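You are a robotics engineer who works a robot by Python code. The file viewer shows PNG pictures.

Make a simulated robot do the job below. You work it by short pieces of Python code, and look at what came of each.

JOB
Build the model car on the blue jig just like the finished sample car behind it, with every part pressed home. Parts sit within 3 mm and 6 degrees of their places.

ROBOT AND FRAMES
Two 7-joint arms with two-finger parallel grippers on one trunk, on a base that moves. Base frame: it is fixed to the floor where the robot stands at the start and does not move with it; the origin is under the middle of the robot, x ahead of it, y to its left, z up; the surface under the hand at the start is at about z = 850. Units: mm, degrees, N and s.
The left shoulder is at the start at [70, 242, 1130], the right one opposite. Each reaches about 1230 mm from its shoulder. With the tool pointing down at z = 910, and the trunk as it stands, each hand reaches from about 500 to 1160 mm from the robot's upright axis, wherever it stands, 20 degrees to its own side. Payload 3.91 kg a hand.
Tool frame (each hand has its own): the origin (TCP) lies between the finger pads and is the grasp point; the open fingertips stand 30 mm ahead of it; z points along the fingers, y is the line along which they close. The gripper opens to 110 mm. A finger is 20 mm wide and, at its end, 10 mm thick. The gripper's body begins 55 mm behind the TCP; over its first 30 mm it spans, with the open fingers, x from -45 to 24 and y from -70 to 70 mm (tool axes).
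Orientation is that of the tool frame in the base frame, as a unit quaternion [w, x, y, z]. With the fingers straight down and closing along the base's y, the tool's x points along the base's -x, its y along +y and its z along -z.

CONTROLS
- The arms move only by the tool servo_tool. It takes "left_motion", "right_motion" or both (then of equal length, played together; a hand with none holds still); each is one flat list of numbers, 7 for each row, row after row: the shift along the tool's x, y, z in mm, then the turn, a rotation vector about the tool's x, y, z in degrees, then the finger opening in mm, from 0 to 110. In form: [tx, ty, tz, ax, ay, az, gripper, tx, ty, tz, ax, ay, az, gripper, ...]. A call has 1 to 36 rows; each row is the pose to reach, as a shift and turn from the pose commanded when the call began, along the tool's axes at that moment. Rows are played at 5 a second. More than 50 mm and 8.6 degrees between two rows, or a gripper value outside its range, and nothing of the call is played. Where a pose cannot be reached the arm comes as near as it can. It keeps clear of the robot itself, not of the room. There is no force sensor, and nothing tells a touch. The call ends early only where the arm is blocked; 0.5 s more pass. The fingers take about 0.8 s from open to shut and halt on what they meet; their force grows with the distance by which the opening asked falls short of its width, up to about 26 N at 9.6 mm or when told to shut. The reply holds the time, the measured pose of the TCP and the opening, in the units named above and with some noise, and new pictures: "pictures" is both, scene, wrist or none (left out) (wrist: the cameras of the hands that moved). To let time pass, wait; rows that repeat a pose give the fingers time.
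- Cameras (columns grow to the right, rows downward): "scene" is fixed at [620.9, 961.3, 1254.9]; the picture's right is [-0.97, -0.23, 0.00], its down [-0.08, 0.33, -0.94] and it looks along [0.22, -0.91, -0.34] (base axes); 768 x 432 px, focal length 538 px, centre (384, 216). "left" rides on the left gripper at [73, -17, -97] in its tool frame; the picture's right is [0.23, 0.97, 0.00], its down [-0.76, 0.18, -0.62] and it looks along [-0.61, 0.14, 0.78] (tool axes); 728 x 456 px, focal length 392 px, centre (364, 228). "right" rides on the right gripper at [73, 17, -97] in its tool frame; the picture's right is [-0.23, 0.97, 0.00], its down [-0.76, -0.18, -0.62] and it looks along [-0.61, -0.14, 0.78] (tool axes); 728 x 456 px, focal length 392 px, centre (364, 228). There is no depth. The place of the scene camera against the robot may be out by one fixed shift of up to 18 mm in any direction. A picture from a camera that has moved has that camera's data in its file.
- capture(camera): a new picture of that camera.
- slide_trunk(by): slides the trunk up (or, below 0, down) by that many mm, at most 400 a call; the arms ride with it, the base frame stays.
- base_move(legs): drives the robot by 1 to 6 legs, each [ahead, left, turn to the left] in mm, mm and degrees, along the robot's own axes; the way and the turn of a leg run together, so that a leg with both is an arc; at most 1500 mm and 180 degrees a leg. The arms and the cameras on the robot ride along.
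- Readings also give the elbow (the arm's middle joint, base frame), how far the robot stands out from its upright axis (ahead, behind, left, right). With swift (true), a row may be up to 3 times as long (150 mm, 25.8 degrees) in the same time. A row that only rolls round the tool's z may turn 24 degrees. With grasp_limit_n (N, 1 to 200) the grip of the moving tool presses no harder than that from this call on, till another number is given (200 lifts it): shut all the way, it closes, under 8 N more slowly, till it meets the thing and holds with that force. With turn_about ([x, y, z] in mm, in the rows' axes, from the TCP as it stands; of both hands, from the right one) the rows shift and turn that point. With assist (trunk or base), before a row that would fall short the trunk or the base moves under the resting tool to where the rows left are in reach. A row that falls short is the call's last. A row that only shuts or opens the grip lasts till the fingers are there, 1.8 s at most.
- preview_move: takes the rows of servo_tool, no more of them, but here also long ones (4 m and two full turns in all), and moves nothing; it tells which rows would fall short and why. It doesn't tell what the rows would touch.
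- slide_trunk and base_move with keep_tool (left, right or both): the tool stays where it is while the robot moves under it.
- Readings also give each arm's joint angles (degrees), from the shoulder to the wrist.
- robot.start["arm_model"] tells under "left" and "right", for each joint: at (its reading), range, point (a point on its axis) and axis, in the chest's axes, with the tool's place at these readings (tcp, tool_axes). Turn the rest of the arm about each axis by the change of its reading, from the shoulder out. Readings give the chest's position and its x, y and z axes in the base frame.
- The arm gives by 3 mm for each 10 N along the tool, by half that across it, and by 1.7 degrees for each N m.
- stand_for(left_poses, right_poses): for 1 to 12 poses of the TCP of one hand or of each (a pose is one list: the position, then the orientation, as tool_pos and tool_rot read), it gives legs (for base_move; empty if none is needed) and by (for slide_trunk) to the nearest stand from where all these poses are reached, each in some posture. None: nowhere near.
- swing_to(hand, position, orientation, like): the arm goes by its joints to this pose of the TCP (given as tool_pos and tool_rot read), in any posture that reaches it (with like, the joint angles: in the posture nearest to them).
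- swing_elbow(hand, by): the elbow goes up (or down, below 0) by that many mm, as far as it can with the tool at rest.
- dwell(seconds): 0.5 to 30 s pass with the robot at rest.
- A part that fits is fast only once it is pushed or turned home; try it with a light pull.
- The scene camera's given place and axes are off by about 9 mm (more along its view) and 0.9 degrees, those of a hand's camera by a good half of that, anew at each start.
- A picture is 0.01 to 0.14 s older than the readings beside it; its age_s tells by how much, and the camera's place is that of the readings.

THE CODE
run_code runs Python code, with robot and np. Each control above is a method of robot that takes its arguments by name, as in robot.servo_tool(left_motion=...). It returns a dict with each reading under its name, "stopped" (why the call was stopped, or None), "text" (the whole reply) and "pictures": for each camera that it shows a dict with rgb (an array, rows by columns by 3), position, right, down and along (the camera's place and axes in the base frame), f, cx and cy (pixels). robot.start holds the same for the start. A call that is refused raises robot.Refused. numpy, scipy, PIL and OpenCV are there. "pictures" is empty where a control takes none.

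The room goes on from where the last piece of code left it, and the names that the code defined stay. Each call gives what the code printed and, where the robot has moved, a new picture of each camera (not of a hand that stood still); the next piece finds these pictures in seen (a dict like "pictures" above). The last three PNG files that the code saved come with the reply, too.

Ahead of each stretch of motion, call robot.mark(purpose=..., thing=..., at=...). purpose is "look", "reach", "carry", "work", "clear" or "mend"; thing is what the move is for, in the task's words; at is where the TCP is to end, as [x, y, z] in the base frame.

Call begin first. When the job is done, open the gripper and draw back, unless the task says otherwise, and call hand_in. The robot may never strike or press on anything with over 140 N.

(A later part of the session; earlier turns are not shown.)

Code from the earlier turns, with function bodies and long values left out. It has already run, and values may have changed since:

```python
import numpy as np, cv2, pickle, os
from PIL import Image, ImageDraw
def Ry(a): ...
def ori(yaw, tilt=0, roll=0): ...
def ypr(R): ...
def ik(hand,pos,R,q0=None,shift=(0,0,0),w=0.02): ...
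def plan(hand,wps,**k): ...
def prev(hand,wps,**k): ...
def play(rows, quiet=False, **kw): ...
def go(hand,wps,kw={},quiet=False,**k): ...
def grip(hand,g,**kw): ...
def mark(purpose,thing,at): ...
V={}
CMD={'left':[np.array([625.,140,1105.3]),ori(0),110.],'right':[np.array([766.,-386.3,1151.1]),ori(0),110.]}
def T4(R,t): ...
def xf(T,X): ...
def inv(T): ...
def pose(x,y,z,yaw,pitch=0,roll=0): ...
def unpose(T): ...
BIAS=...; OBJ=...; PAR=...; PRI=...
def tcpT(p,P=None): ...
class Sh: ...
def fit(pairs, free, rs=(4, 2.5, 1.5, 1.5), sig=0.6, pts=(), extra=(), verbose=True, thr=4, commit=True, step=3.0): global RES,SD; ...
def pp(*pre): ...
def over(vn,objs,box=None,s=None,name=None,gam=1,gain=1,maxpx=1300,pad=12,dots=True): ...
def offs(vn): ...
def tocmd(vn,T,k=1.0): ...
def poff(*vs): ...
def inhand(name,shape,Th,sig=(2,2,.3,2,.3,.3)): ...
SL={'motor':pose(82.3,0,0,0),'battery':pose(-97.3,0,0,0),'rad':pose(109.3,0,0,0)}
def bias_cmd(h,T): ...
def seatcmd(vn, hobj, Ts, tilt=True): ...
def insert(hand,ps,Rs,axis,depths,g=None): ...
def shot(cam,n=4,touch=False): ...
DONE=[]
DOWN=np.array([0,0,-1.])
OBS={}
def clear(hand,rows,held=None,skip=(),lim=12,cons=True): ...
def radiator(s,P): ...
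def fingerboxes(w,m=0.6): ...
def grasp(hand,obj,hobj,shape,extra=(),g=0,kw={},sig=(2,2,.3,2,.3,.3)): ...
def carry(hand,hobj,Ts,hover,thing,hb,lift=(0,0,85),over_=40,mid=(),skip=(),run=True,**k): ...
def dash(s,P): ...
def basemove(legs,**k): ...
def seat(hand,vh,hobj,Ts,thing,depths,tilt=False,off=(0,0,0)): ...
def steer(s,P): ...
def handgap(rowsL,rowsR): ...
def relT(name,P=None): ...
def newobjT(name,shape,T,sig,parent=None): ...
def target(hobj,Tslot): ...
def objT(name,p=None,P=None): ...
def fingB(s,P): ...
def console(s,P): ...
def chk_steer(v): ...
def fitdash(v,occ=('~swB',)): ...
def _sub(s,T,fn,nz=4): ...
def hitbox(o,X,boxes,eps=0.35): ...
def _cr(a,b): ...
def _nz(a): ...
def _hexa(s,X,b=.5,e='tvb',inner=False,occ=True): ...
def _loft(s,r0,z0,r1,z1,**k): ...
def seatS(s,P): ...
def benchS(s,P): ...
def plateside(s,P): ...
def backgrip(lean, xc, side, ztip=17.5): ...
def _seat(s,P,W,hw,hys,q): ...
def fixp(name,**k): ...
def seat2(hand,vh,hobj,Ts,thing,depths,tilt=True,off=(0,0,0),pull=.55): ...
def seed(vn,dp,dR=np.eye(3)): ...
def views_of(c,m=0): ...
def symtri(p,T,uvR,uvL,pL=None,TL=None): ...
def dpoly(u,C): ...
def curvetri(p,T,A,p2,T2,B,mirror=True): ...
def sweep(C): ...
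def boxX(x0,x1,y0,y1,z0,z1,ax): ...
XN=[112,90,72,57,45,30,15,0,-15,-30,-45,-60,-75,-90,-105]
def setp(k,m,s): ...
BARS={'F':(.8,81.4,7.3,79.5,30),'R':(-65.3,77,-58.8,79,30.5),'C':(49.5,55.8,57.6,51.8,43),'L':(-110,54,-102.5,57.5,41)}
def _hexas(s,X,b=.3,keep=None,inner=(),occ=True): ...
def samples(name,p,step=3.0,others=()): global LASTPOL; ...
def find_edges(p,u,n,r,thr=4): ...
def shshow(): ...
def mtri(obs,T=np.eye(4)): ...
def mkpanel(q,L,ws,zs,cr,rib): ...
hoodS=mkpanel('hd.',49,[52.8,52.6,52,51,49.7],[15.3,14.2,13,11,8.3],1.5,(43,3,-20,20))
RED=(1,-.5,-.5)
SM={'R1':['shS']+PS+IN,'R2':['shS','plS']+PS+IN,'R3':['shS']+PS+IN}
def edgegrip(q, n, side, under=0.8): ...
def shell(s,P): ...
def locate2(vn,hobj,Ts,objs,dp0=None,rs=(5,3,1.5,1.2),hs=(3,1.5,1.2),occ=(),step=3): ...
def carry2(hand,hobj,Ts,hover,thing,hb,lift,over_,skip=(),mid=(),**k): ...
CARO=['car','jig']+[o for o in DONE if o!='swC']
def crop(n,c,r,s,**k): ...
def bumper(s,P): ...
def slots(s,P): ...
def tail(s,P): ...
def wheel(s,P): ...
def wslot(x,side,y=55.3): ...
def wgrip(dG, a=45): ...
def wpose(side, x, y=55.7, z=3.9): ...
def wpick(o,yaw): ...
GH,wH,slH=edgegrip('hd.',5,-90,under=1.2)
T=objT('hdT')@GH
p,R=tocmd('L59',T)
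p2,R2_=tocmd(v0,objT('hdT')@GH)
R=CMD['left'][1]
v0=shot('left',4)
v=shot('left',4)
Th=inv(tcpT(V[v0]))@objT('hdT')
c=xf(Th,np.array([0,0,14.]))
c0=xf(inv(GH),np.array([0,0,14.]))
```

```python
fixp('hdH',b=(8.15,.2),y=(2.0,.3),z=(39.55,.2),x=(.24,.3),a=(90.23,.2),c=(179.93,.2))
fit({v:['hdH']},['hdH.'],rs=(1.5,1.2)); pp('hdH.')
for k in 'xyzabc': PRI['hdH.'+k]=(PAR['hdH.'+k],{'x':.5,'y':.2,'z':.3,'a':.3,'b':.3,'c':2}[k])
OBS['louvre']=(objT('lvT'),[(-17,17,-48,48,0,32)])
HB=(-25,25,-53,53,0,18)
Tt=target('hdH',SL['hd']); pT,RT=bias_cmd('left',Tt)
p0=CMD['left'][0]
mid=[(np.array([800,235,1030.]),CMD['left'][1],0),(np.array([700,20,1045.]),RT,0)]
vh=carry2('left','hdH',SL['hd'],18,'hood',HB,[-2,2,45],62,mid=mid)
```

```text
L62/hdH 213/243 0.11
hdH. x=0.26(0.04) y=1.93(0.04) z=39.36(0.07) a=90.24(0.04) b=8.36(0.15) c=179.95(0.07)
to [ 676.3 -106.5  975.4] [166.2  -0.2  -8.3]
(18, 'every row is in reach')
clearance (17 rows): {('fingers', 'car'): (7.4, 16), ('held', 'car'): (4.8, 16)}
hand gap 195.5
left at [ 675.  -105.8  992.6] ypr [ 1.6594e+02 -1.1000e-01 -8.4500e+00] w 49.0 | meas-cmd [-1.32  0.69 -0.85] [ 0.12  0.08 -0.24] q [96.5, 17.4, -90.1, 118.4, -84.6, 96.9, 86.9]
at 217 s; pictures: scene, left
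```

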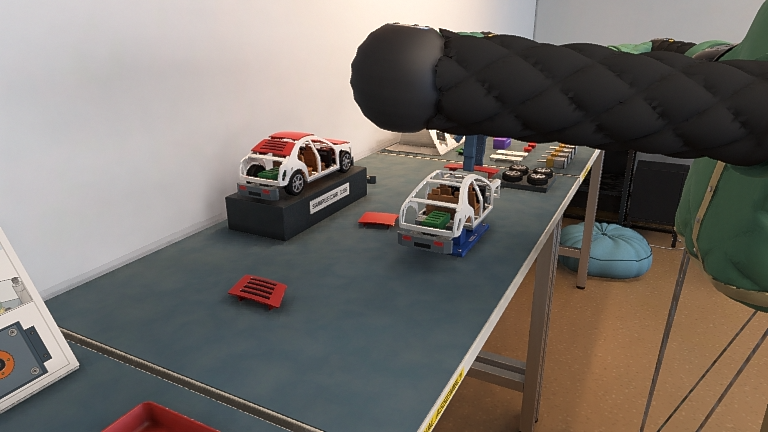

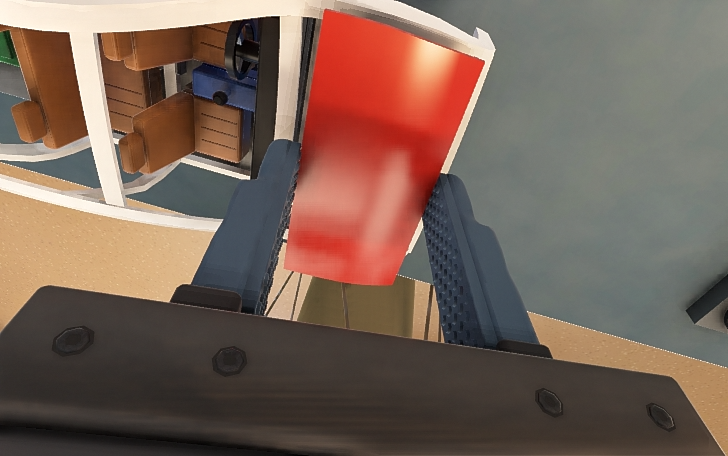

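```python
print(CARO, DONE)
e=locate2(vh,'hdH',SL['hd'],['shC','srC','slC','beC','coC'],dp0=(BIAS['left'] if isinstance(BIAS['left'],(list,np.ndarray)) and np.shape(BIAS['left'])==(3,) else [-2.3,.6,-1.6],np.eye(3)),occ=['daC'])
over(vh,['hdH','shC','srC','slC','beC','coC'],name='a.png',box=(0,0,520,300))
```

```text
['car', 'jig', 'moC', 'btC', 'raC', 'daC', 'coC', 'beC', 'srC', 'slC'] ['moC', 'btC', 'raC', 'daC', 'swC', 'coC', 'beC', 'srC', 'slC', 'shC', 'rbC']
L63/hdH 213/243 0.13
hdH. x=-0.01(0.05) y=2.03(0.04) z=39.94(0.08) a=90.22(0.04) b=8.48(0.20) c=179.53(0.08)
L63/shC 536/608 0.23 | L63/srC 69/77 0.43 | L63/slC 49/63 0.36 | L63/beC 62/62 0.40 | L63/coC 25/29 0.17
L63 true-cmd [-1.88 -0.77 -1.74] [ 0.34 -0.16 -0.35]
L63 part in slot frame [ 1.21  0.13 15.99 -0.33  0.25 -0.34]
at 217 s; pictures: a.png
```

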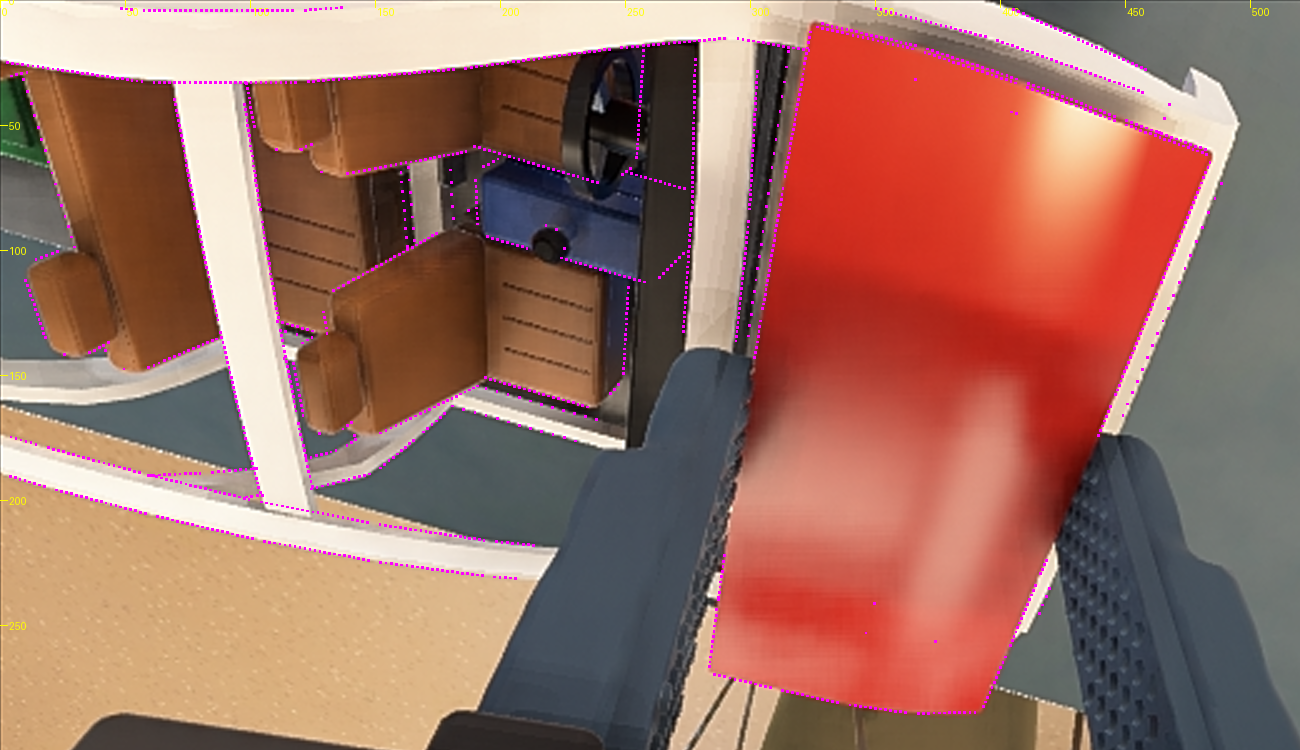

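```python
PAR['hdH.z']=39.65; PAR['hdH.x']=.1; PAR['hdH.b']=8.3; PAR['hdH.c']=179.8
ps,Rs=seatcmd(vh,'hdH',SL['hd'],tilt=True); print(np.round(ps,2),np.round(ypr(Rs),2))
mark('work','hood',ps); insert('left',ps,Rs,DOWN,[14,11,8,5,2.5])
v=shot('left',5,touch=True)
HO=['shC','srC','slC','beC','coC']
e=locate2(v,'hdH',SL['hd'],HO,dp0=offs(vh),rs=(3,1.5,1.2),occ=['daC'])
over(v,['hdH']+HO,name='a.png',box=(0,0,520,300))
```

```text
[ 676.48 -104.93  977.2 ] [166.51  -0.29  -7.92]
left at [ 675.2 -103.8  978.5] ypr [166.52  -0.21  -7.99] w 49.0 | meas-cmd [-1.28  1.13 -1.2 ] [0.09 0.06 0.01] q [95.6, 17.8, -90.8, 118.7, -86.0, 96.0, 87.4]
L64/hdH 229/242 0.17
hdH. x=0.02(0.05) y=1.99(0.05) z=39.90(0.09) a=90.27(0.04) b=8.45(0.20) c=179.54(0.09)
L64/shC 523/701 0.26 | L64/srC 69/70 0.53 | L64/slC 49/52 0.34 | L64/beC 31/32 0.40 | L64/coC 23/28 0.10
L64 true-cmd [-1.71 -0.87 -1.77] [ 0.36 -0.36 -0.18]
L64 part in slot frame [-0.06  0.24  2.24  0.12 -0.08 -0.09]
at 219 s; pictures: scene, left, a.png
```

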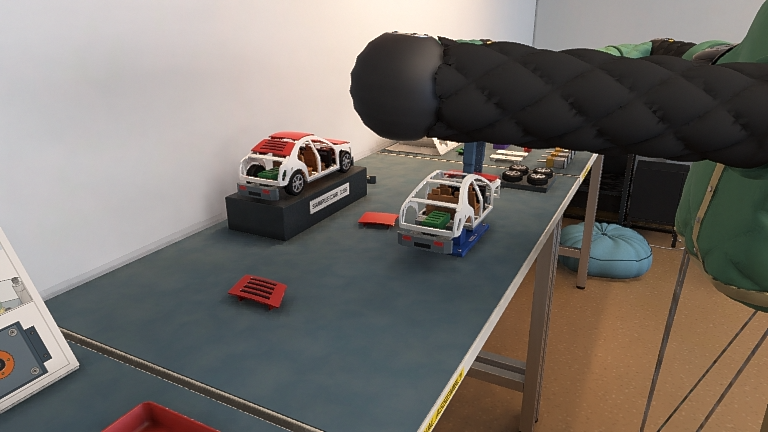

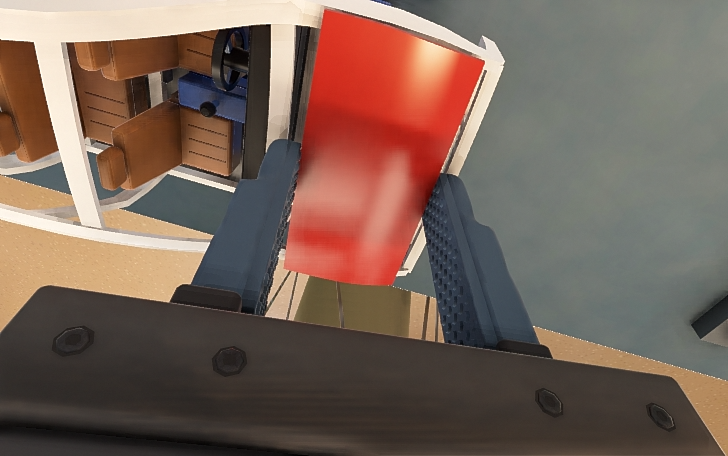

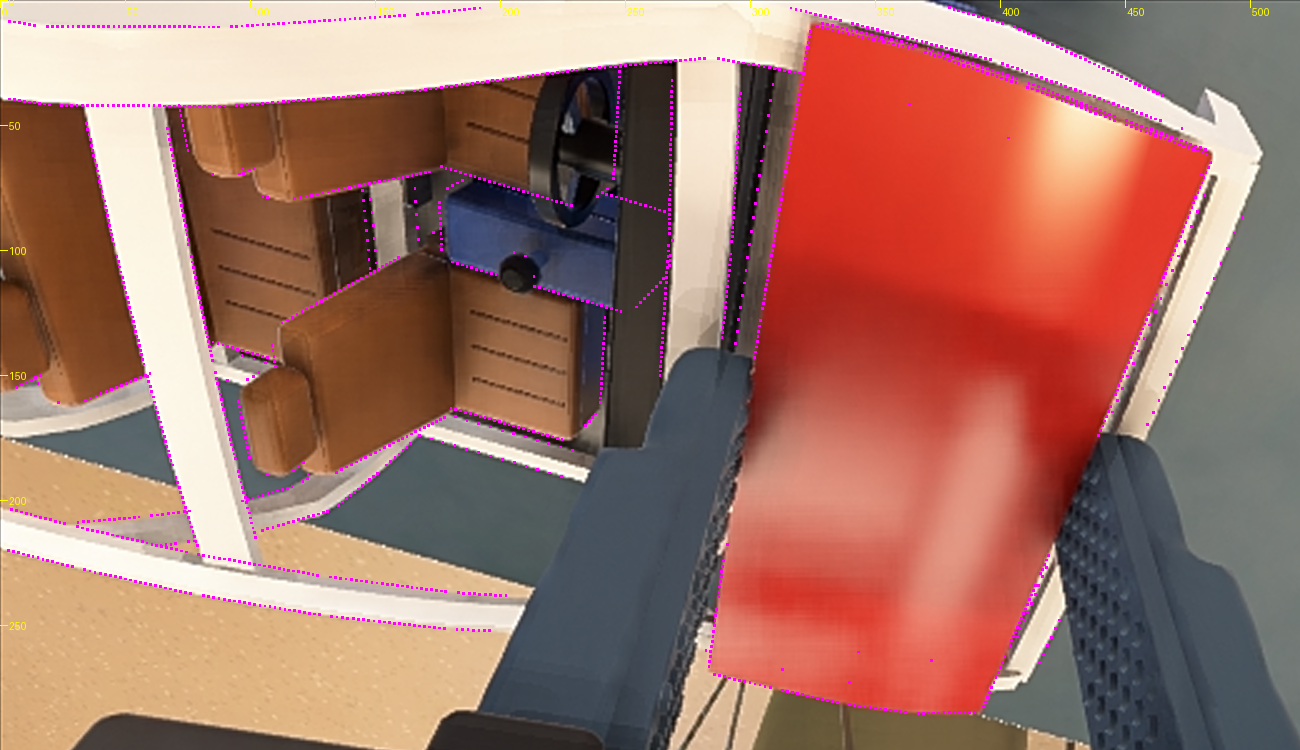

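```python
insert('left',ps,Rs,DOWN,[0.5,-2,-4.5,-4.5])
v=shot('left',5,touch=True)
e=locate2(v,'hdH',SL['hd'],HO,dp0=(offs(vh)[0]+[0,0,4.5],offs(vh)[1]),rs=(4,2,1.5,1.2),occ=['daC'])
over(v,['hdH']+HO,name='a.png',box=(0,0,520,300))
```

```text
left at [ 675.  -106.8  975.9] ypr [166.52  -0.2   -8.1 ] w 49.0 | meas-cmd [-1.48 -1.87  3.2 ] [0.2  0.05 0.01] q [95.4, 17.7, -91.0, 118.6, -86.2, 96.0, 87.3]
L65/hdH 219/242 0.15
hdH. x=-0.01(0.05) y=2.00(0.05) z=39.87(0.09) a=90.25(0.04) b=8.42(0.20) c=179.53(0.09)
L65/shC 535/716 0.26 | L65/srC 68/72 0.57 | L65/slC 49/52 0.30 | L65/beC 31/31 0.44 | L65/coC 27/29 0.20
L65 true-cmd [-2.23 -1.24  2.57] [ 0.47 -0.35 -0.13]
L65 part in slot frame [ 0.37 -0.24 -0.39  0.19  0.05 -0.13]
at 219 s; pictures: scene, a.png
```

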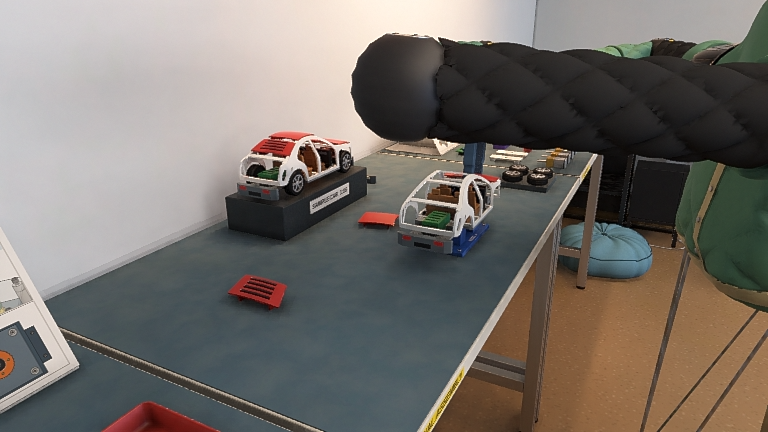

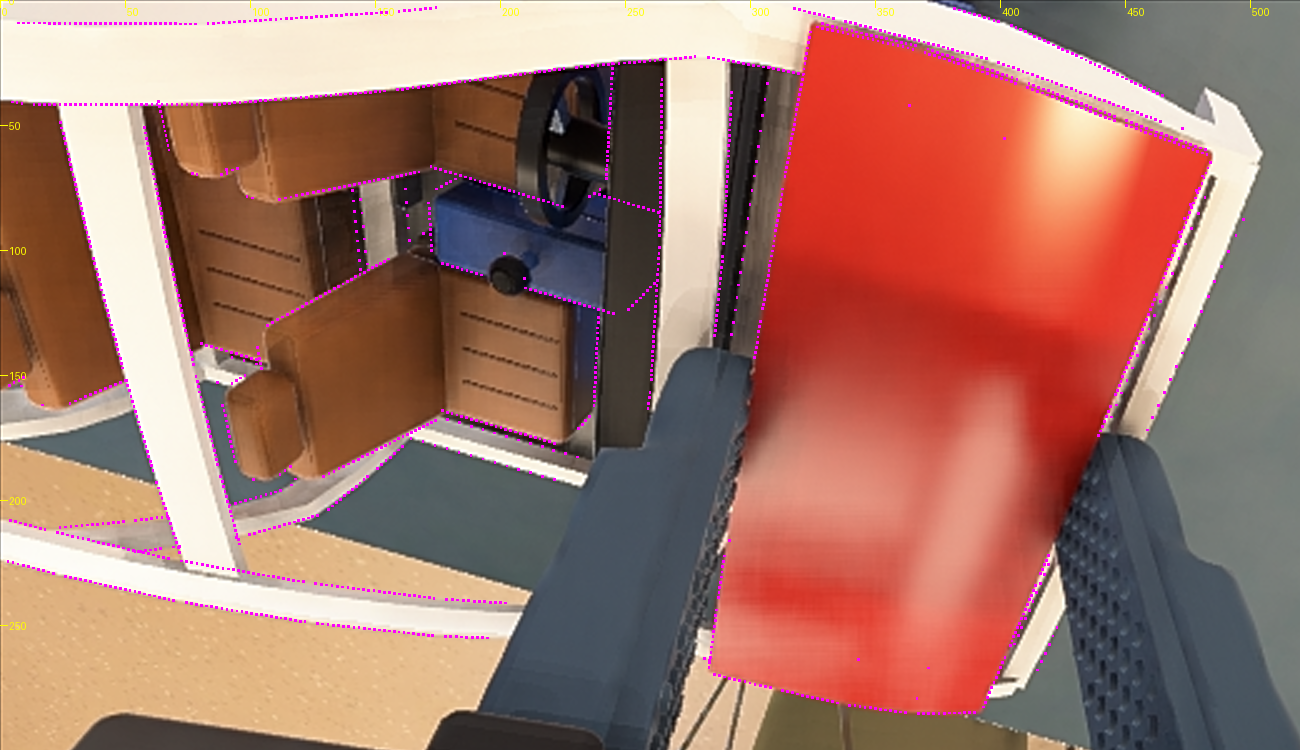

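```python
def lightpull(hand,v,vh,hobj,Ts,objs,pull=.55,occ=(),axis=None):
    ax=-DOWN if axis is None else axis
    give=(offs(v)[0]-offs(vh)[0])@ax; p0,R0_,g=CMD[hand]
    play({hand:[(p0+ax*d,R0_,g) for d in (give*.6,give,give+pull)]})
    v2=shot(hand,5,touch=True); e=locate2(v2,hobj,Ts,objs,dp0=(offs(vh)[0]-ax*pull*.5,offs(vh)[1]),rs=(3,1.5,1.2),occ=occ)
    print('give %.2f held %.2f of %.2f'%(give,(offs(vh)[0]-offs(v2)[0])@ax,pull)); return v2
vP=v
v=lightpull('left',vP,vh,'hdH',SL['hd'],HO,pull=.6,occ=['daC'])
```

```text
left at [ 675.  -106.7  976. ] ypr [166.63  -0.22  -7.99] w 49.0 | meas-cmd [-1.48 -1.77 -1.61] [0.09 0.06 0.13] q [95.4, 17.7, -90.9, 118.7, -86.1, 96.0, 87.4]
L66/hdH 222/242 0.14
hdH. x=-0.00(0.05) y=2.01(0.05) z=39.87(0.09) a=90.26(0.04) b=8.40(0.20) c=179.53(0.09)
L66/shC 529/715 0.27 | L66/srC 68/72 0.59 | L66/slC 50/52 0.32 | L66/beC 31/31 0.41 | L66/coC 25/29 0.22
L66 true-cmd [-2.23 -1.28 -2.3 ] [ 0.47 -0.32 -0.14]
L66 part in slot frame [ 0.41 -0.24 -0.35  0.16  0.06 -0.15]
give 4.31 held 0.56 of 0.60
at 220 s; pictures: scene
```

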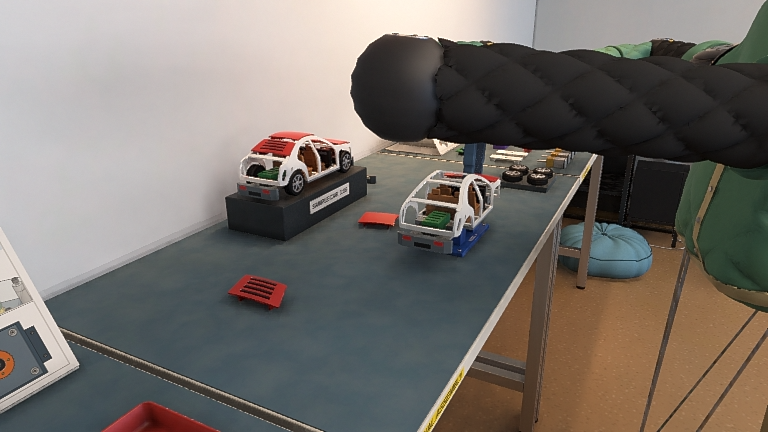

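```python
newobjT('hdC',hoodS,SL['hd'],(.5,.5,.5,.3,.3,.3),'car'); OBJ['hdC']['pol']=RED; OBJ['hdC']['fat']=0
DONE.append('hdC')
PAR['lvS.x']=-86.2; PAR['lvS.z']=50.6
PAR['rfS.z']+=2.0
over('R2',['lvS','rfS'],name='a.png'); over('R1',['lvS','rfS'],name='b.png'); over('R3',['lvS','rfS'],name='c.png')
```

```text
at 220 s; pictures: a.png, b.png, c.png
```

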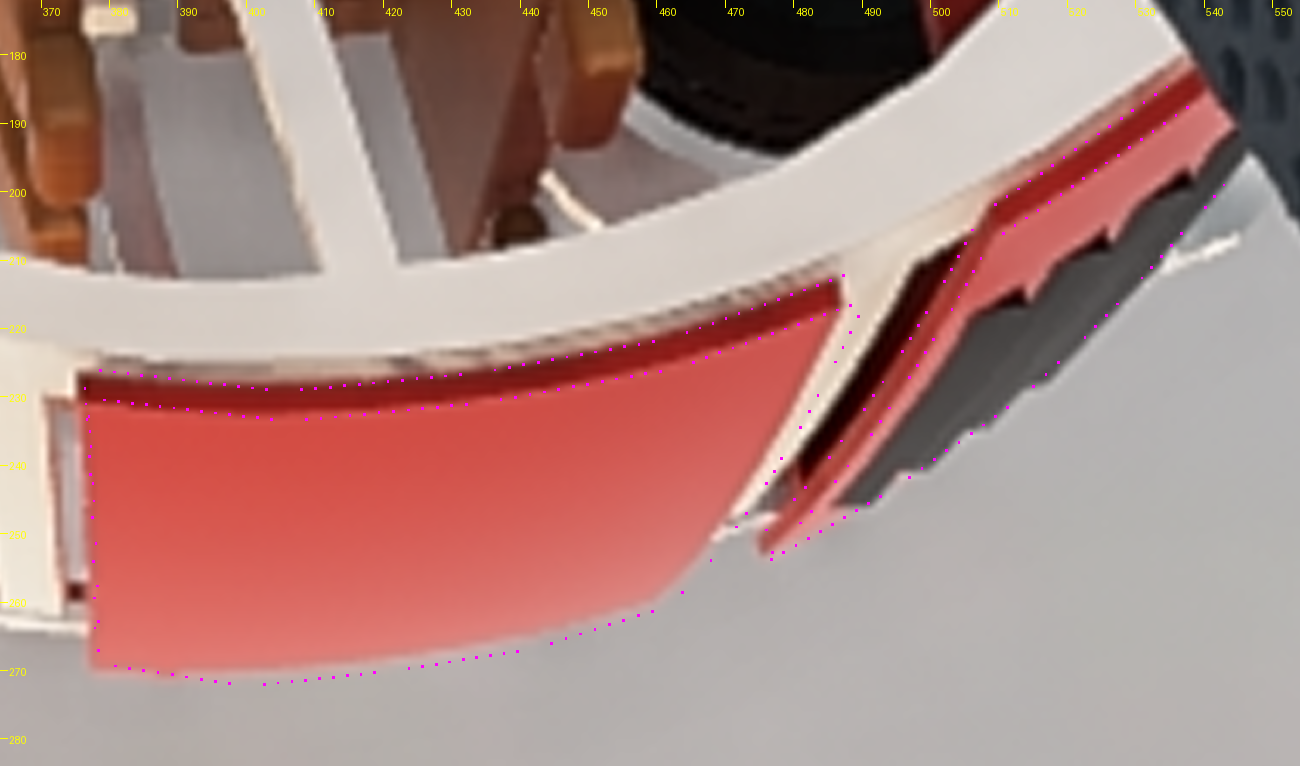

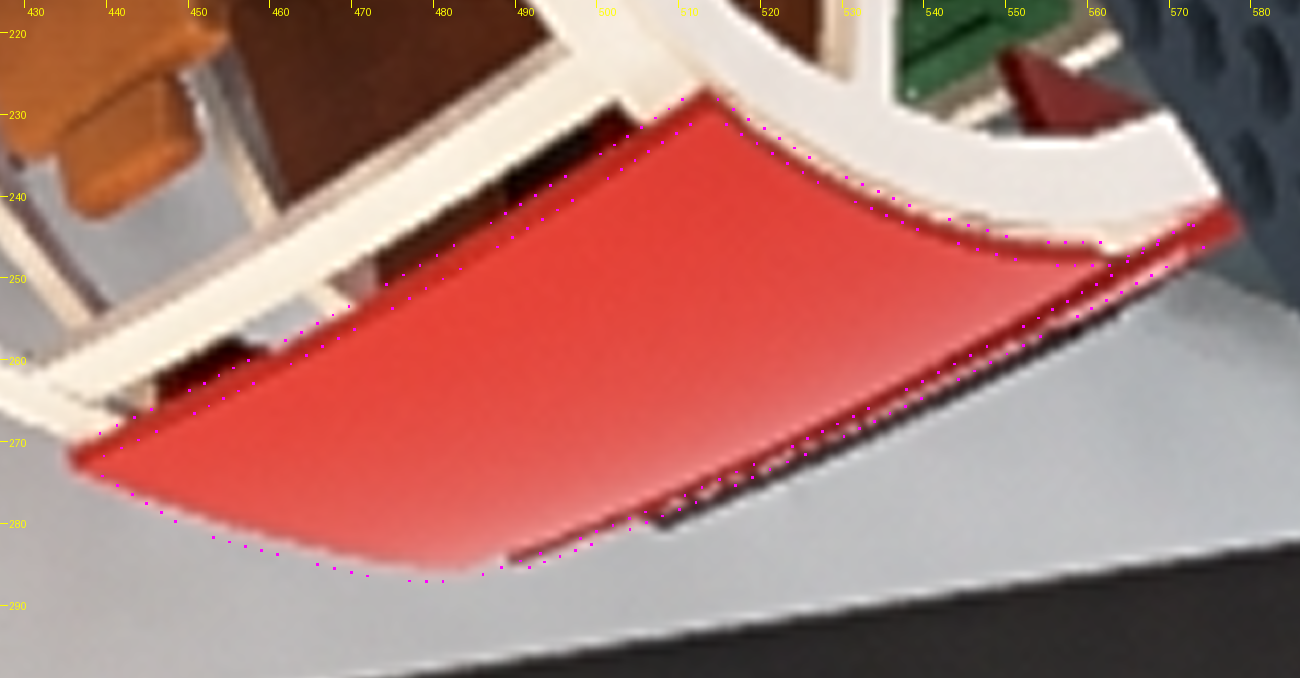

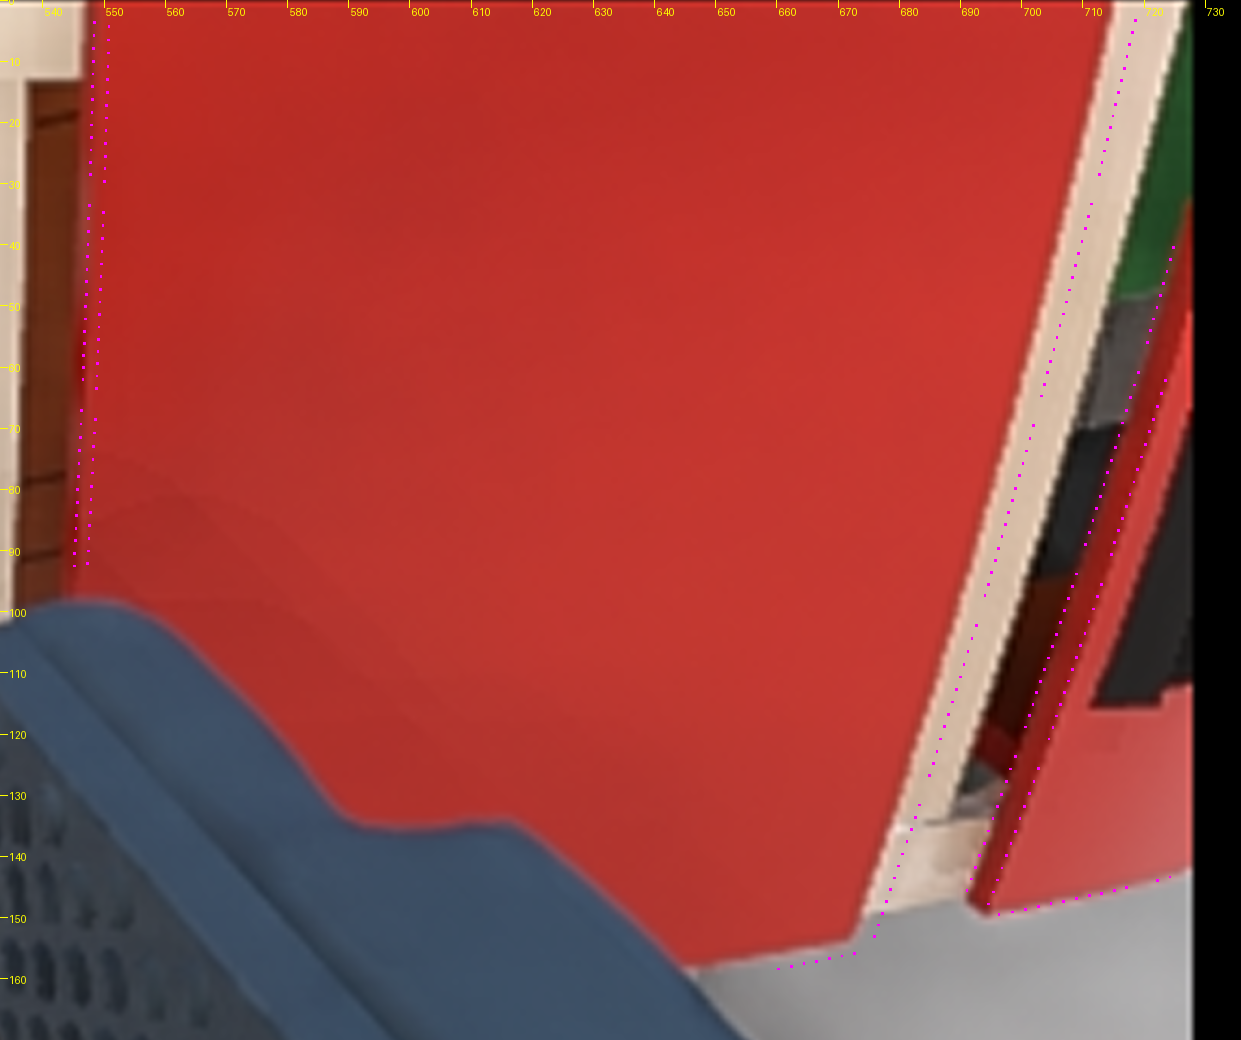

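```python
PAR['rfS.x']=-30.7; PAR['rfS.z']=71.6
for i,z in enumerate((11.2,13.9,14.4,13.9,11.0)): PAR['rf.z%d'%i]=z
PAR['rf.c0']=PAR['rf.c1']=1.65; PRI['rf.c0']=(1.65,.15); PRI['rf.c1']=(1.65,.15); PAR['rf.L']=56.6
for i,w in enumerate((38.2,36.8,36.2,36.3,37.0)): PAR['rf.w%d'%i]=w
shr=[k for k in PAR if k[:3]=='rf.' and k[3] in 'Lwzc']
fit(SM,['lvS.','rfS.']+shr,rs=(1.5,1.2,1.2,1.0))
pp('rf.','lvS.','rfS.')
over('R2',['lvS','rfS'],name='a.png'); over('R1',['lvS','rfS'],name='b.png'); over('R3',['lvS','rfS'],name='c.png')
```

```text
R1/shS 493/577 0.19 | R1/hdS 152/165 0.27 | R1/lvS 39/39 0.29 | R1/rfS 82/99 0.16 | R2/shS 554/642 0.19 | R2/plS 42/42 0.05 | R2/hdS 95/100 0.20 | R2/lvS 52/60 0.26 | R2/rfS 110/110 0.20 | R3/shS 399/422 0.15 | R3/hdS 203/210 0.23 | R3/lvS 66/67 0.15 | R3/rfS 102/105 0.13
rf. L=56.44(0.16) t=2.40(0.00) c0=1.74(0.12) c1=1.62(0.12) bf=-0.08(0.00) br=-0.02(0.00) w0=37.22(0.22) z0=11.24(0.65) w1=35.34(0.35) z1=13.59(0.65) w2=34.78(0.30) z2=14.13(0.65) w3=35.21(0.26) z3=13.46(0.65) w4=36.53(0.29) z4=11.17(0.64) ry=28.00(0.00) rt=3.00(0.00) r0=-22.00(0.00) r1=22.00(0.00)
lvS. x=-86.44(0.09) y=-0.00(0.05) z=50.46(0.10) a=-0.00(0.02) b=0.00(0.02) c=-0.00(0.02)
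rfS. x=-30.34(0.08) y=0.01(0.05) z=71.58(0.64) a=-0.00(0.02) b=0.00(0.02) c=-0.01(0.02)
at 220 s; pictures: a.png, b.png, c.png
```

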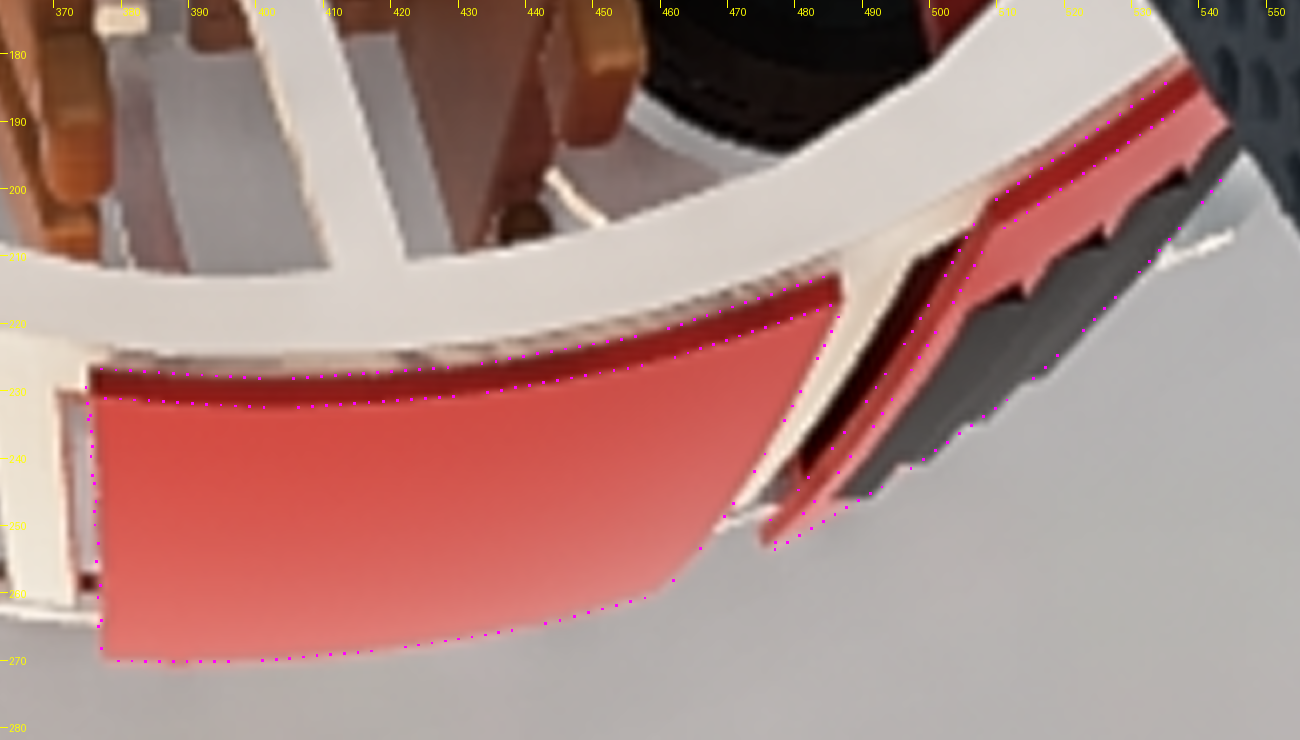

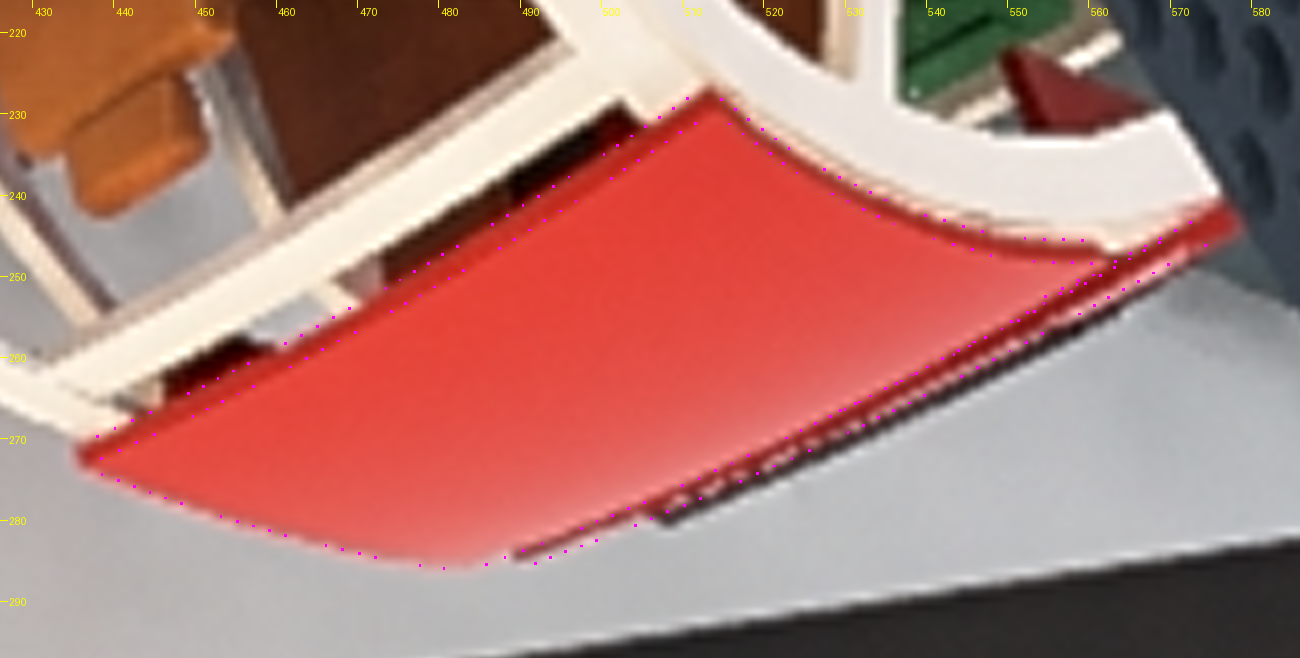

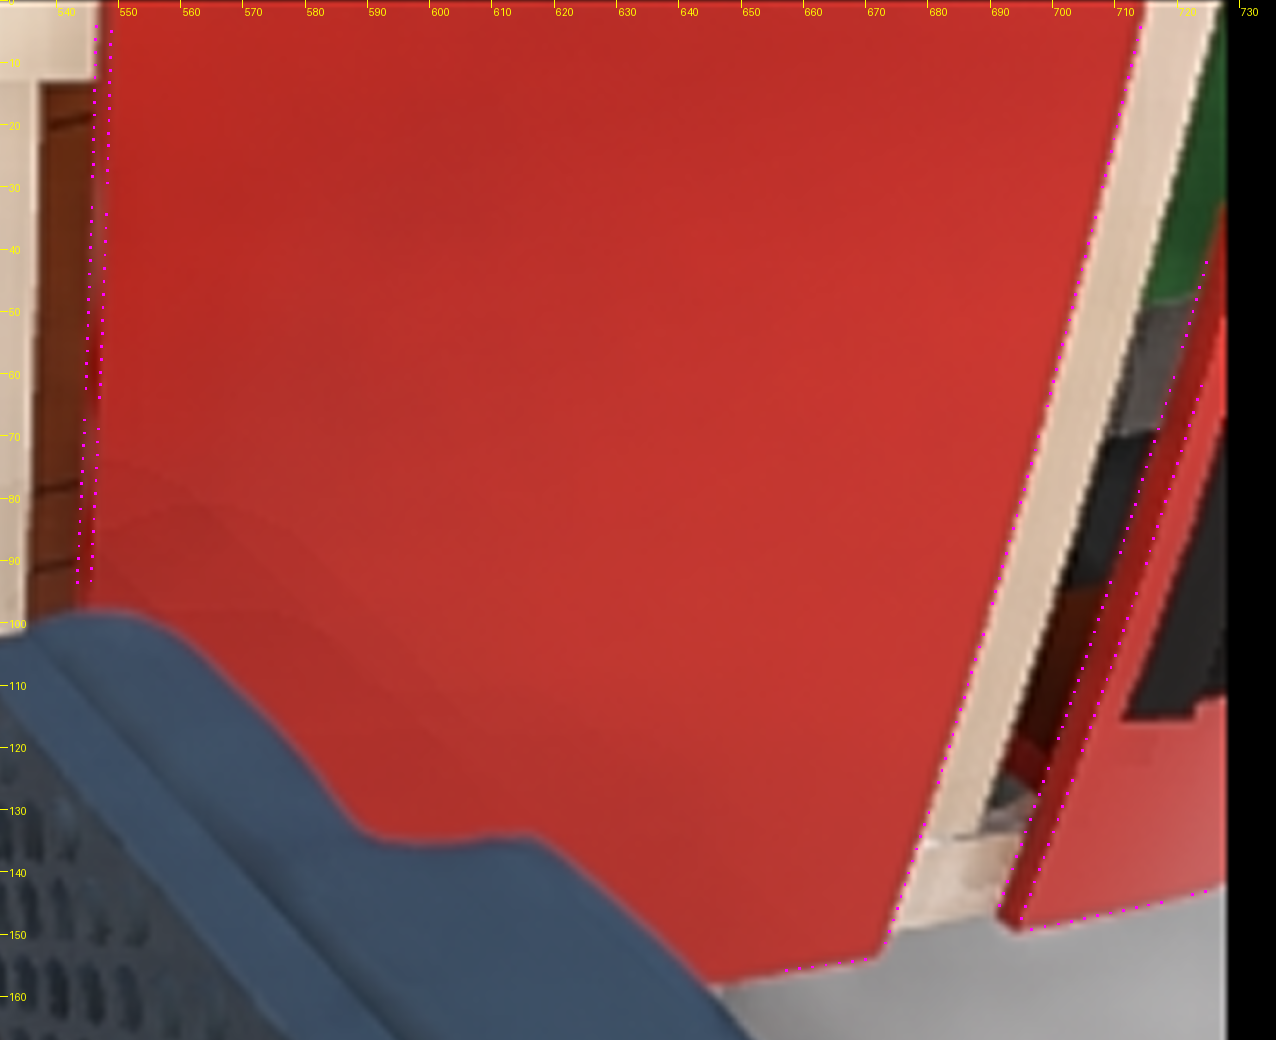

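```python
SL['lv']=pose(-86.4,0,50.4,0)
pre=sorted(set(k.split('.')[0] for k in PAR if not k.startswith('v_'))); print(pre)
```

```text
['be', 'beC', 'beH', 'beS', 'beT', 'bt', 'btC', 'btH', 'btT', 'bu', 'car', 'ch', 'chH', 'chT', 'co', 'coC', 'coH', 'coS', 'coT', 'da', 'daC', 'daH', 'daS', 'daT', 'fB', 'f_left', 'f_right', 'f_scene', 'fbS', 'fbT', 'fg', 'fing', 'hd', 'hdC', 'hdH', 'hdS', 'hdT', 'he_left', 'he_right', 'he_scene', 'jg', 'jig', 'lv', 'lvS', 'lvT', 'mo', 'moC', 'moH', 'moT', 'pd', 'ped', 'plS', 'ra', 'raC', 'raH', 'raT', 'rbC', 'rbH', 'rbS', 'rbT', 'rf', 'rfS', 's1H', 's1T', 's2H', 's2T', 'sam', 'sb', 'sf', 'shC', 'shH', 'shS', 'shT', 'slC', 'slS', 'slots', 'sn', 'so', 'sp', 'sr', 'srC', 'srS', 'st', 'sw', 'swA', 'swB', 'swC', 'swT', 'tb', 'tbC', 'tbH', 'tbT', 'tmp', 'tz', 'w1T', 'w2T', 'w3T', 'w4T', 'wfS', 'wh', 'wrS']
at 220 s; pictures: none, as the robot has not moved
```

```python
print(BARS)
for k in BARS: print(k,{n:round(PAR['sb.'+k+n],2) for n in('x0','x1','z0','z1','t','bx','bz')})
print(XN); print([round(PAR['sr.zO%d'%i],1) for i in range(len(XN))]); print([round(PAR['sr.dz%d'%i],1) for i in range(len(XN))]); print([round(PAR['sr.yO%d'%i],1) for i in range(len(XN))]);print([round(PAR['sr.w%d'%i],1) for i in range(len(XN))])
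def egrip(q,n,side,Dr,Df,sl):
    # tool tilted by sl; fingertips Dr / Df beyond the top corners (mean is used for depth)
    L=PAR[q+'L']; a=np.array([-L/2,0,PAR[q+'z0']+PAR[q+'c0']]); b=np.array([L/2,0,PAR[q+'z%d'%(n-1)]+PAR[q+'c1']])
    R=Ry(sl)@ori(side); z=R[:,2]; d=Ry(sl)[:,0]
    cs=np.array([a,a-[0,0,2.4],b,b-[0,0,2.4]]); u=cs@d; mid=(u.min()+u.max())/2; w=u.max()-u.min()
    dep=b@z+Df; tip=d*mid+z*dep
    print('tip beyond corners (rear top, rear bottom, front top, front bottom)',np.round(dep-cs@z,2),'w',round(w,2))
    return T4(R,tip-z*30),w
from PIL import ImageDraw
def section(items,x0,x1,z0,z1,name,s=12):
    im=Image.new('RGB',(int((x1-x0)*s),int((z1-z0)*s)),'white'); d=ImageDraw.Draw(im); f=lambda P:[((x-x0)*s,(z1-z)*s) for x,z in P]
    for x in range(int(x0),int(x1)+1):
        if x%5==0: d.line(f([(x,z0),(x,z1)]),fill=(225,225,225)); d.text(f([(x,z1)])[0],str(x),fill='black')
    for z in range(int(z0),int(z1)+1):
        if z%5==0: d.line(f([(x0,z),(x1,z)]),fill=(225,225,225)); d.text(f([(x0,z)])[0],str(z),fill='black')
    for P,c in items: d.line(f(list(P)+[P[0]]),fill=c,width=2)
    im.save(name)
def secitems(grips):
    it=[]
    for k in BARS:
        q=lambda n:PAR['sb.'+k+n]; dx,dz=q('bx'),q('bz')
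        it.append(([(q('x0')+dx,q('z0')+dz-q('t')),(q('x1')+dx,q('z1')+dz-q('t')),(q('x1')+dx,q('z1')+dz),(q('x0')+dx,q('z0')+dz)],'gray'))
    it.append(([(x,PAR['sr.zO%d'%i]+PAR['sr.dz%d'%i]) for i,x in enumerate(XN)]+[(x,PAR['sr.zO%d'%i]) for i,x in enumerate(XN)][::-1],'lightgreen'))
    for q,n,o in (('lv.',3,(-86.4,50.4)),('rf.',5,(PAR['rfS.x'],PAR['rfS.z']))):
        L=PAR[q+'L']; xs=np.linspace(-L/2,L/2,n)+o[0]; c=np.linspace(PAR[q+'c0'],PAR[q+'c1'],n); z=np.array([PAR[q+'z%d'%i] for i in range(n)])+o[1]
        it.append((list(zip(xs,z+c))+list(zip(xs,z+c-2.4))[::-1],'red')); it.append((list(zip(xs,z))+list(zip(xs,z-2.4))[::-1],'pink'))
    for T,w in grips:
        for sy in(1,-1): it.append(([xf(T,np.array([0,sy*(w/2+a),b]))[[0,2]] for a,b in((0,30),(10,30),(10,5),(0,5))],'blue'))
    return it
GL,wL=egrip('lv.',3,-90,0,3.1,-29)
SL['rf']=pose(PAR['rfS.x'],0,PAR['rfS.z'],0)
GR,wR=egrip('rf.',5,-90,0,3.6,0)
section(secitems([(SL['lv']@GL,wL)]),-130,-30,45,105,'a.png')
section(secitems([(SL['rf']@GR,wR)]),-85,20,65,105,'b.png')
```

```text
{'F': (0.8, 81.4, 7.3, 79.5, 30), 'R': (-65.3, 77, -58.8, 79, 30.5), 'C': (49.5, 55.8, 57.6, 51.8, 43), 'L': (-110, 54, -102.5, 57.5, 41)}
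F {'x0': np.float64(1.53), 'x1': np.float64(6.86), 'z0': np.float64(78.54), 'z1': np.float64(78.56), 't': np.float64(4.65), 'bx': np.float64(0.02), 'bz': np.float64(0.9)}
R {'x0': np.float64(-65.83), 'x1': np.float64(-58.83), 'z0': np.float64(76.69), 'z1': np.float64(79.4), 't': np.float64(4.76), 'bx': np.float64(0.07), 'bz': np.float64(1.33)}
C {'x0': np.float64(52.06), 'x1': np.float64(59.79), 'z0': np.float64(47.53), 'z1': np.float64(47.07), 't': np.float64(3.28), 'bx': np.float64(2.52), 'bz': np.float64(1.16)}
L {'x0': np.float64(-112.81), 'x1': np.float64(-104.36), 'z0': np.float64(53.04), 'z1': np.float64(58.04), 't': np.float64(4.66), 'bx': np.float64(-1.89), 'bz': np.float64(0.93)}
[112, 90, 72, 57, 45, 30, 15, 0, -15, -30, -45, -60, -75, -90, -105]
[np.float64(42.0), np.float64(45.3), np.float64(46.8), np.float64(47.5), np.float64(55.6), np.float64(65.8), np.float64(73.7), np.float64(79.1), np.float64(81.4), np.float64(82.0), np.float64(81.2), np.float64(78.2), np.float64(72.9), np.float64(65.5), np.float64(56.8)]
[np.float64(1.5), np.float64(1.7), np.float64(0.0), np.float64(0.5), np.float64(1.3), np.float64(1.4), np.float64(1.2), np.float64(1.0), np.float64(1.4), np.float64(1.2), np.float64(1.4), np.float64(1.4), np.float64(1.5), np.float64(0.7), np.float64(0.3)]
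[np.float64(51.5), np.float64(53.1), np.float64(52.7), np.float64(52.1), np.float64(49.2), np.float64(44.6), np.float64(40.5), np.float64(37.3), np.float64(36.0), np.float64(35.6), np.float64(36.2), np.float64(38.0), np.float64(41.0), np.float64(45.1), np.float64(49.4)]
[np.float64(7.5), np.float64(7.3), np.float64(6.5), np.float64(7.3), np.float64(7.4), np.float64(7.5), np.float64(7.5), np.float64(7.4), np.float64(7.4), np.float64(7.5), np.float64(7.3), np.float64(7.5), np.float64(7.4), np.float64(7.6), np.float64(7.4)]
tip beyond corners (rear top, rear bottom, front top, front bottom) [4.37 2.27 3.1  1.  ] w 39.25
tip beyond corners (rear top, rear bottom, front top, front bottom) [3.78 1.38 3.6  1.2 ] w 56.44
at 220 s; pictures: a.png, b.png
```

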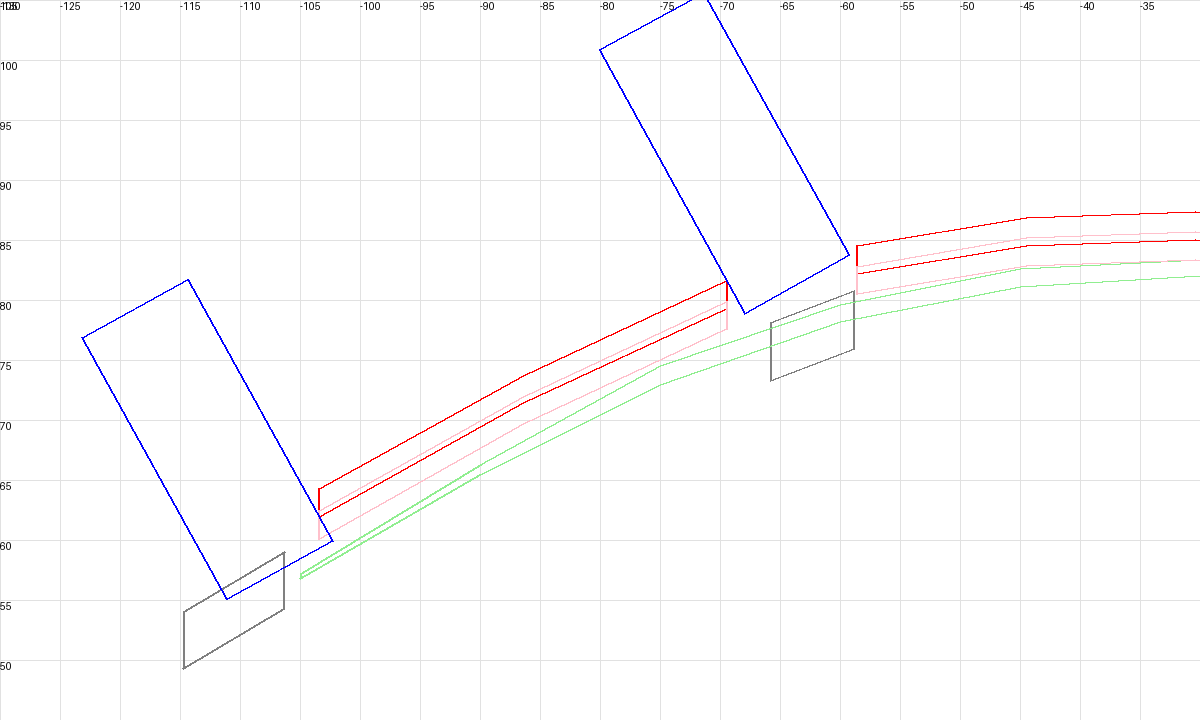

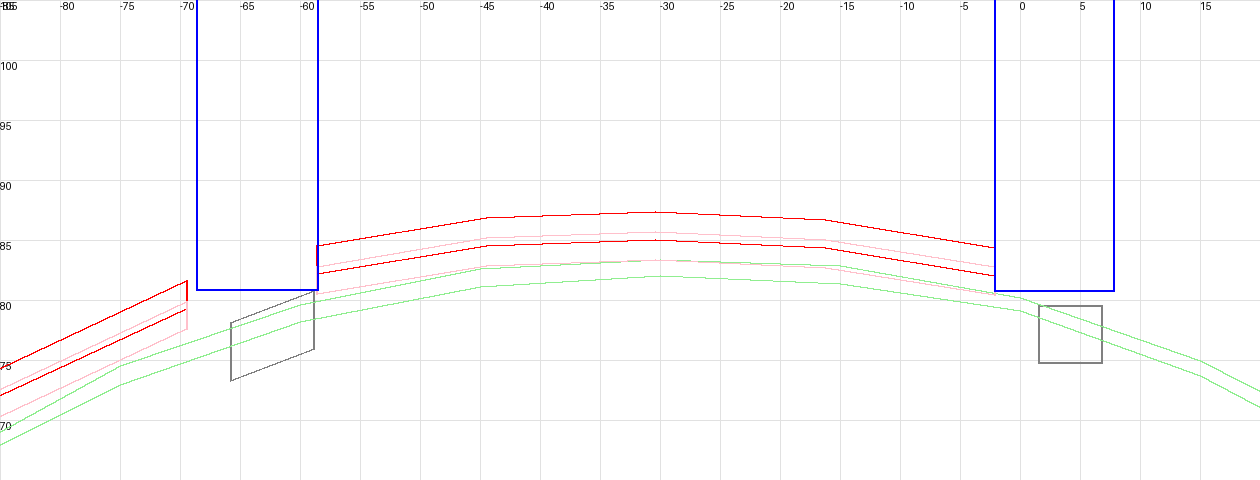

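```python
GL,wL=egrip('lv.',3,-90,0,3.15,-27.5)
OBS['car'][1].append((67,117,-53,53,40,53))
T=objT('lvT')@GL; pL,RL=T[:3,3]-np.array([-1.4,1.0,-.2]),T[:3,:3]
print(np.round(pL,1),np.round(ypr(RL),1))
p0,R0_,g=CMD['left']
pn=p0-[0,0,.6]
w=[(pn-R0_[:,2]*25,R0_,54,25),(np.array([690,-85,1040.]),R0_,54),(np.array([745,60,1045.]),R0_,54),(pL-RL[:,2]*95,RL,52),(pL-RL[:,2]*35,RL,52,25)]
print(prev('left',w,blend=25)); rows=plan('left',w,blend=25)
c=clear('left',rows[2:],lim=15,cons=False)
print(min(handgap(rows,[tuple(CMD['right'])]*len(rows))))
Tt=objT('car')@SL['lv']@GL; print(ik('left',Tt[:3,3],Tt[:3,:3]) if False else np.round(ypr(Tt[:3,:3]),1), prev('left',[(Tt[:3,3]+[0,0,60],Tt[:3,:3],54),(Tt[:3,3],Tt[:3,:3],54)]))
```

```text
tip beyond corners (rear top, rear bottom, front top, front bottom) [3.43 1.3  3.15 1.02] w 39.21
[960.3 310.6 895.6] [165.5   0.   27.9]
(18, 'every row is in reach')
clearance (16 rows): {}
193.6
[ 1.659e+02 -1.000e-01  2.750e+01] (7, 'every row is in reach')
at 220 s; pictures: scene
```

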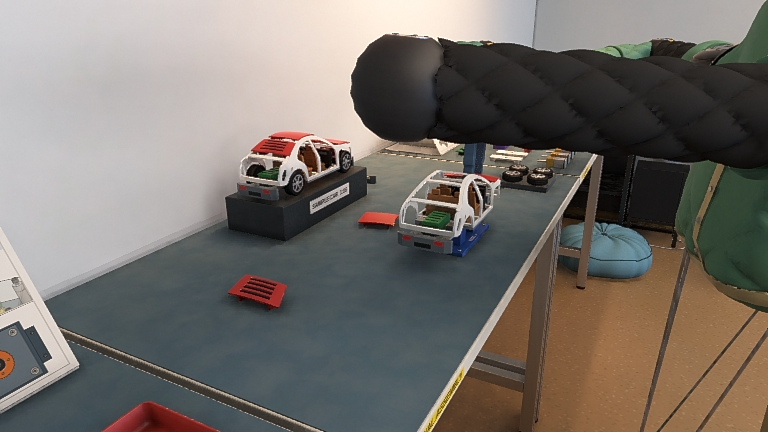

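```python
mark('clear','hood',pn-R0_[:,2]*25)
play({'left':[(pn,R0_,54)]},) 
rows=plan('left',w,blend=25)
mark('reach','louvre',pL)
play({'left':rows})
vL=shot('left',5)
seed(vL,np.array([-1.4,1.0,-.2]))
fit({vL:['lvT']},['v_'+vL+'.'],rs=(4,2,1.2)); poff(vL)
over(vL,['lvT'],name='a.png',pad=40)
```

```text
left at [ 676.3 -104.1  974.9] ypr [ 1.6664e+02 -1.0000e-01 -7.9800e+00] w 53.9 | meas-cmd [-0.18  0.83 -2.11] [0.1  0.17 0.13] q [95.4, 17.8, -91.0, 118.7, -86.1, 96.0, 87.3]
left at [963.8 329.  926.2] ypr [165.51   0.19  27.9 ] w 52.2 | meas-cmd [-0.62  2.54 -0.29] [0.07 0.15 0.03] q [81.2, 53.6, -80.6, 87.2, -68.8, 83.0, 17.3]
L67/lvT 240/254 0.22
L67 true-cmd [-0.68  1.28  0.17] [-0.08 -0.08  0.08]
at 225 s; pictures: scene, left, a.png
```

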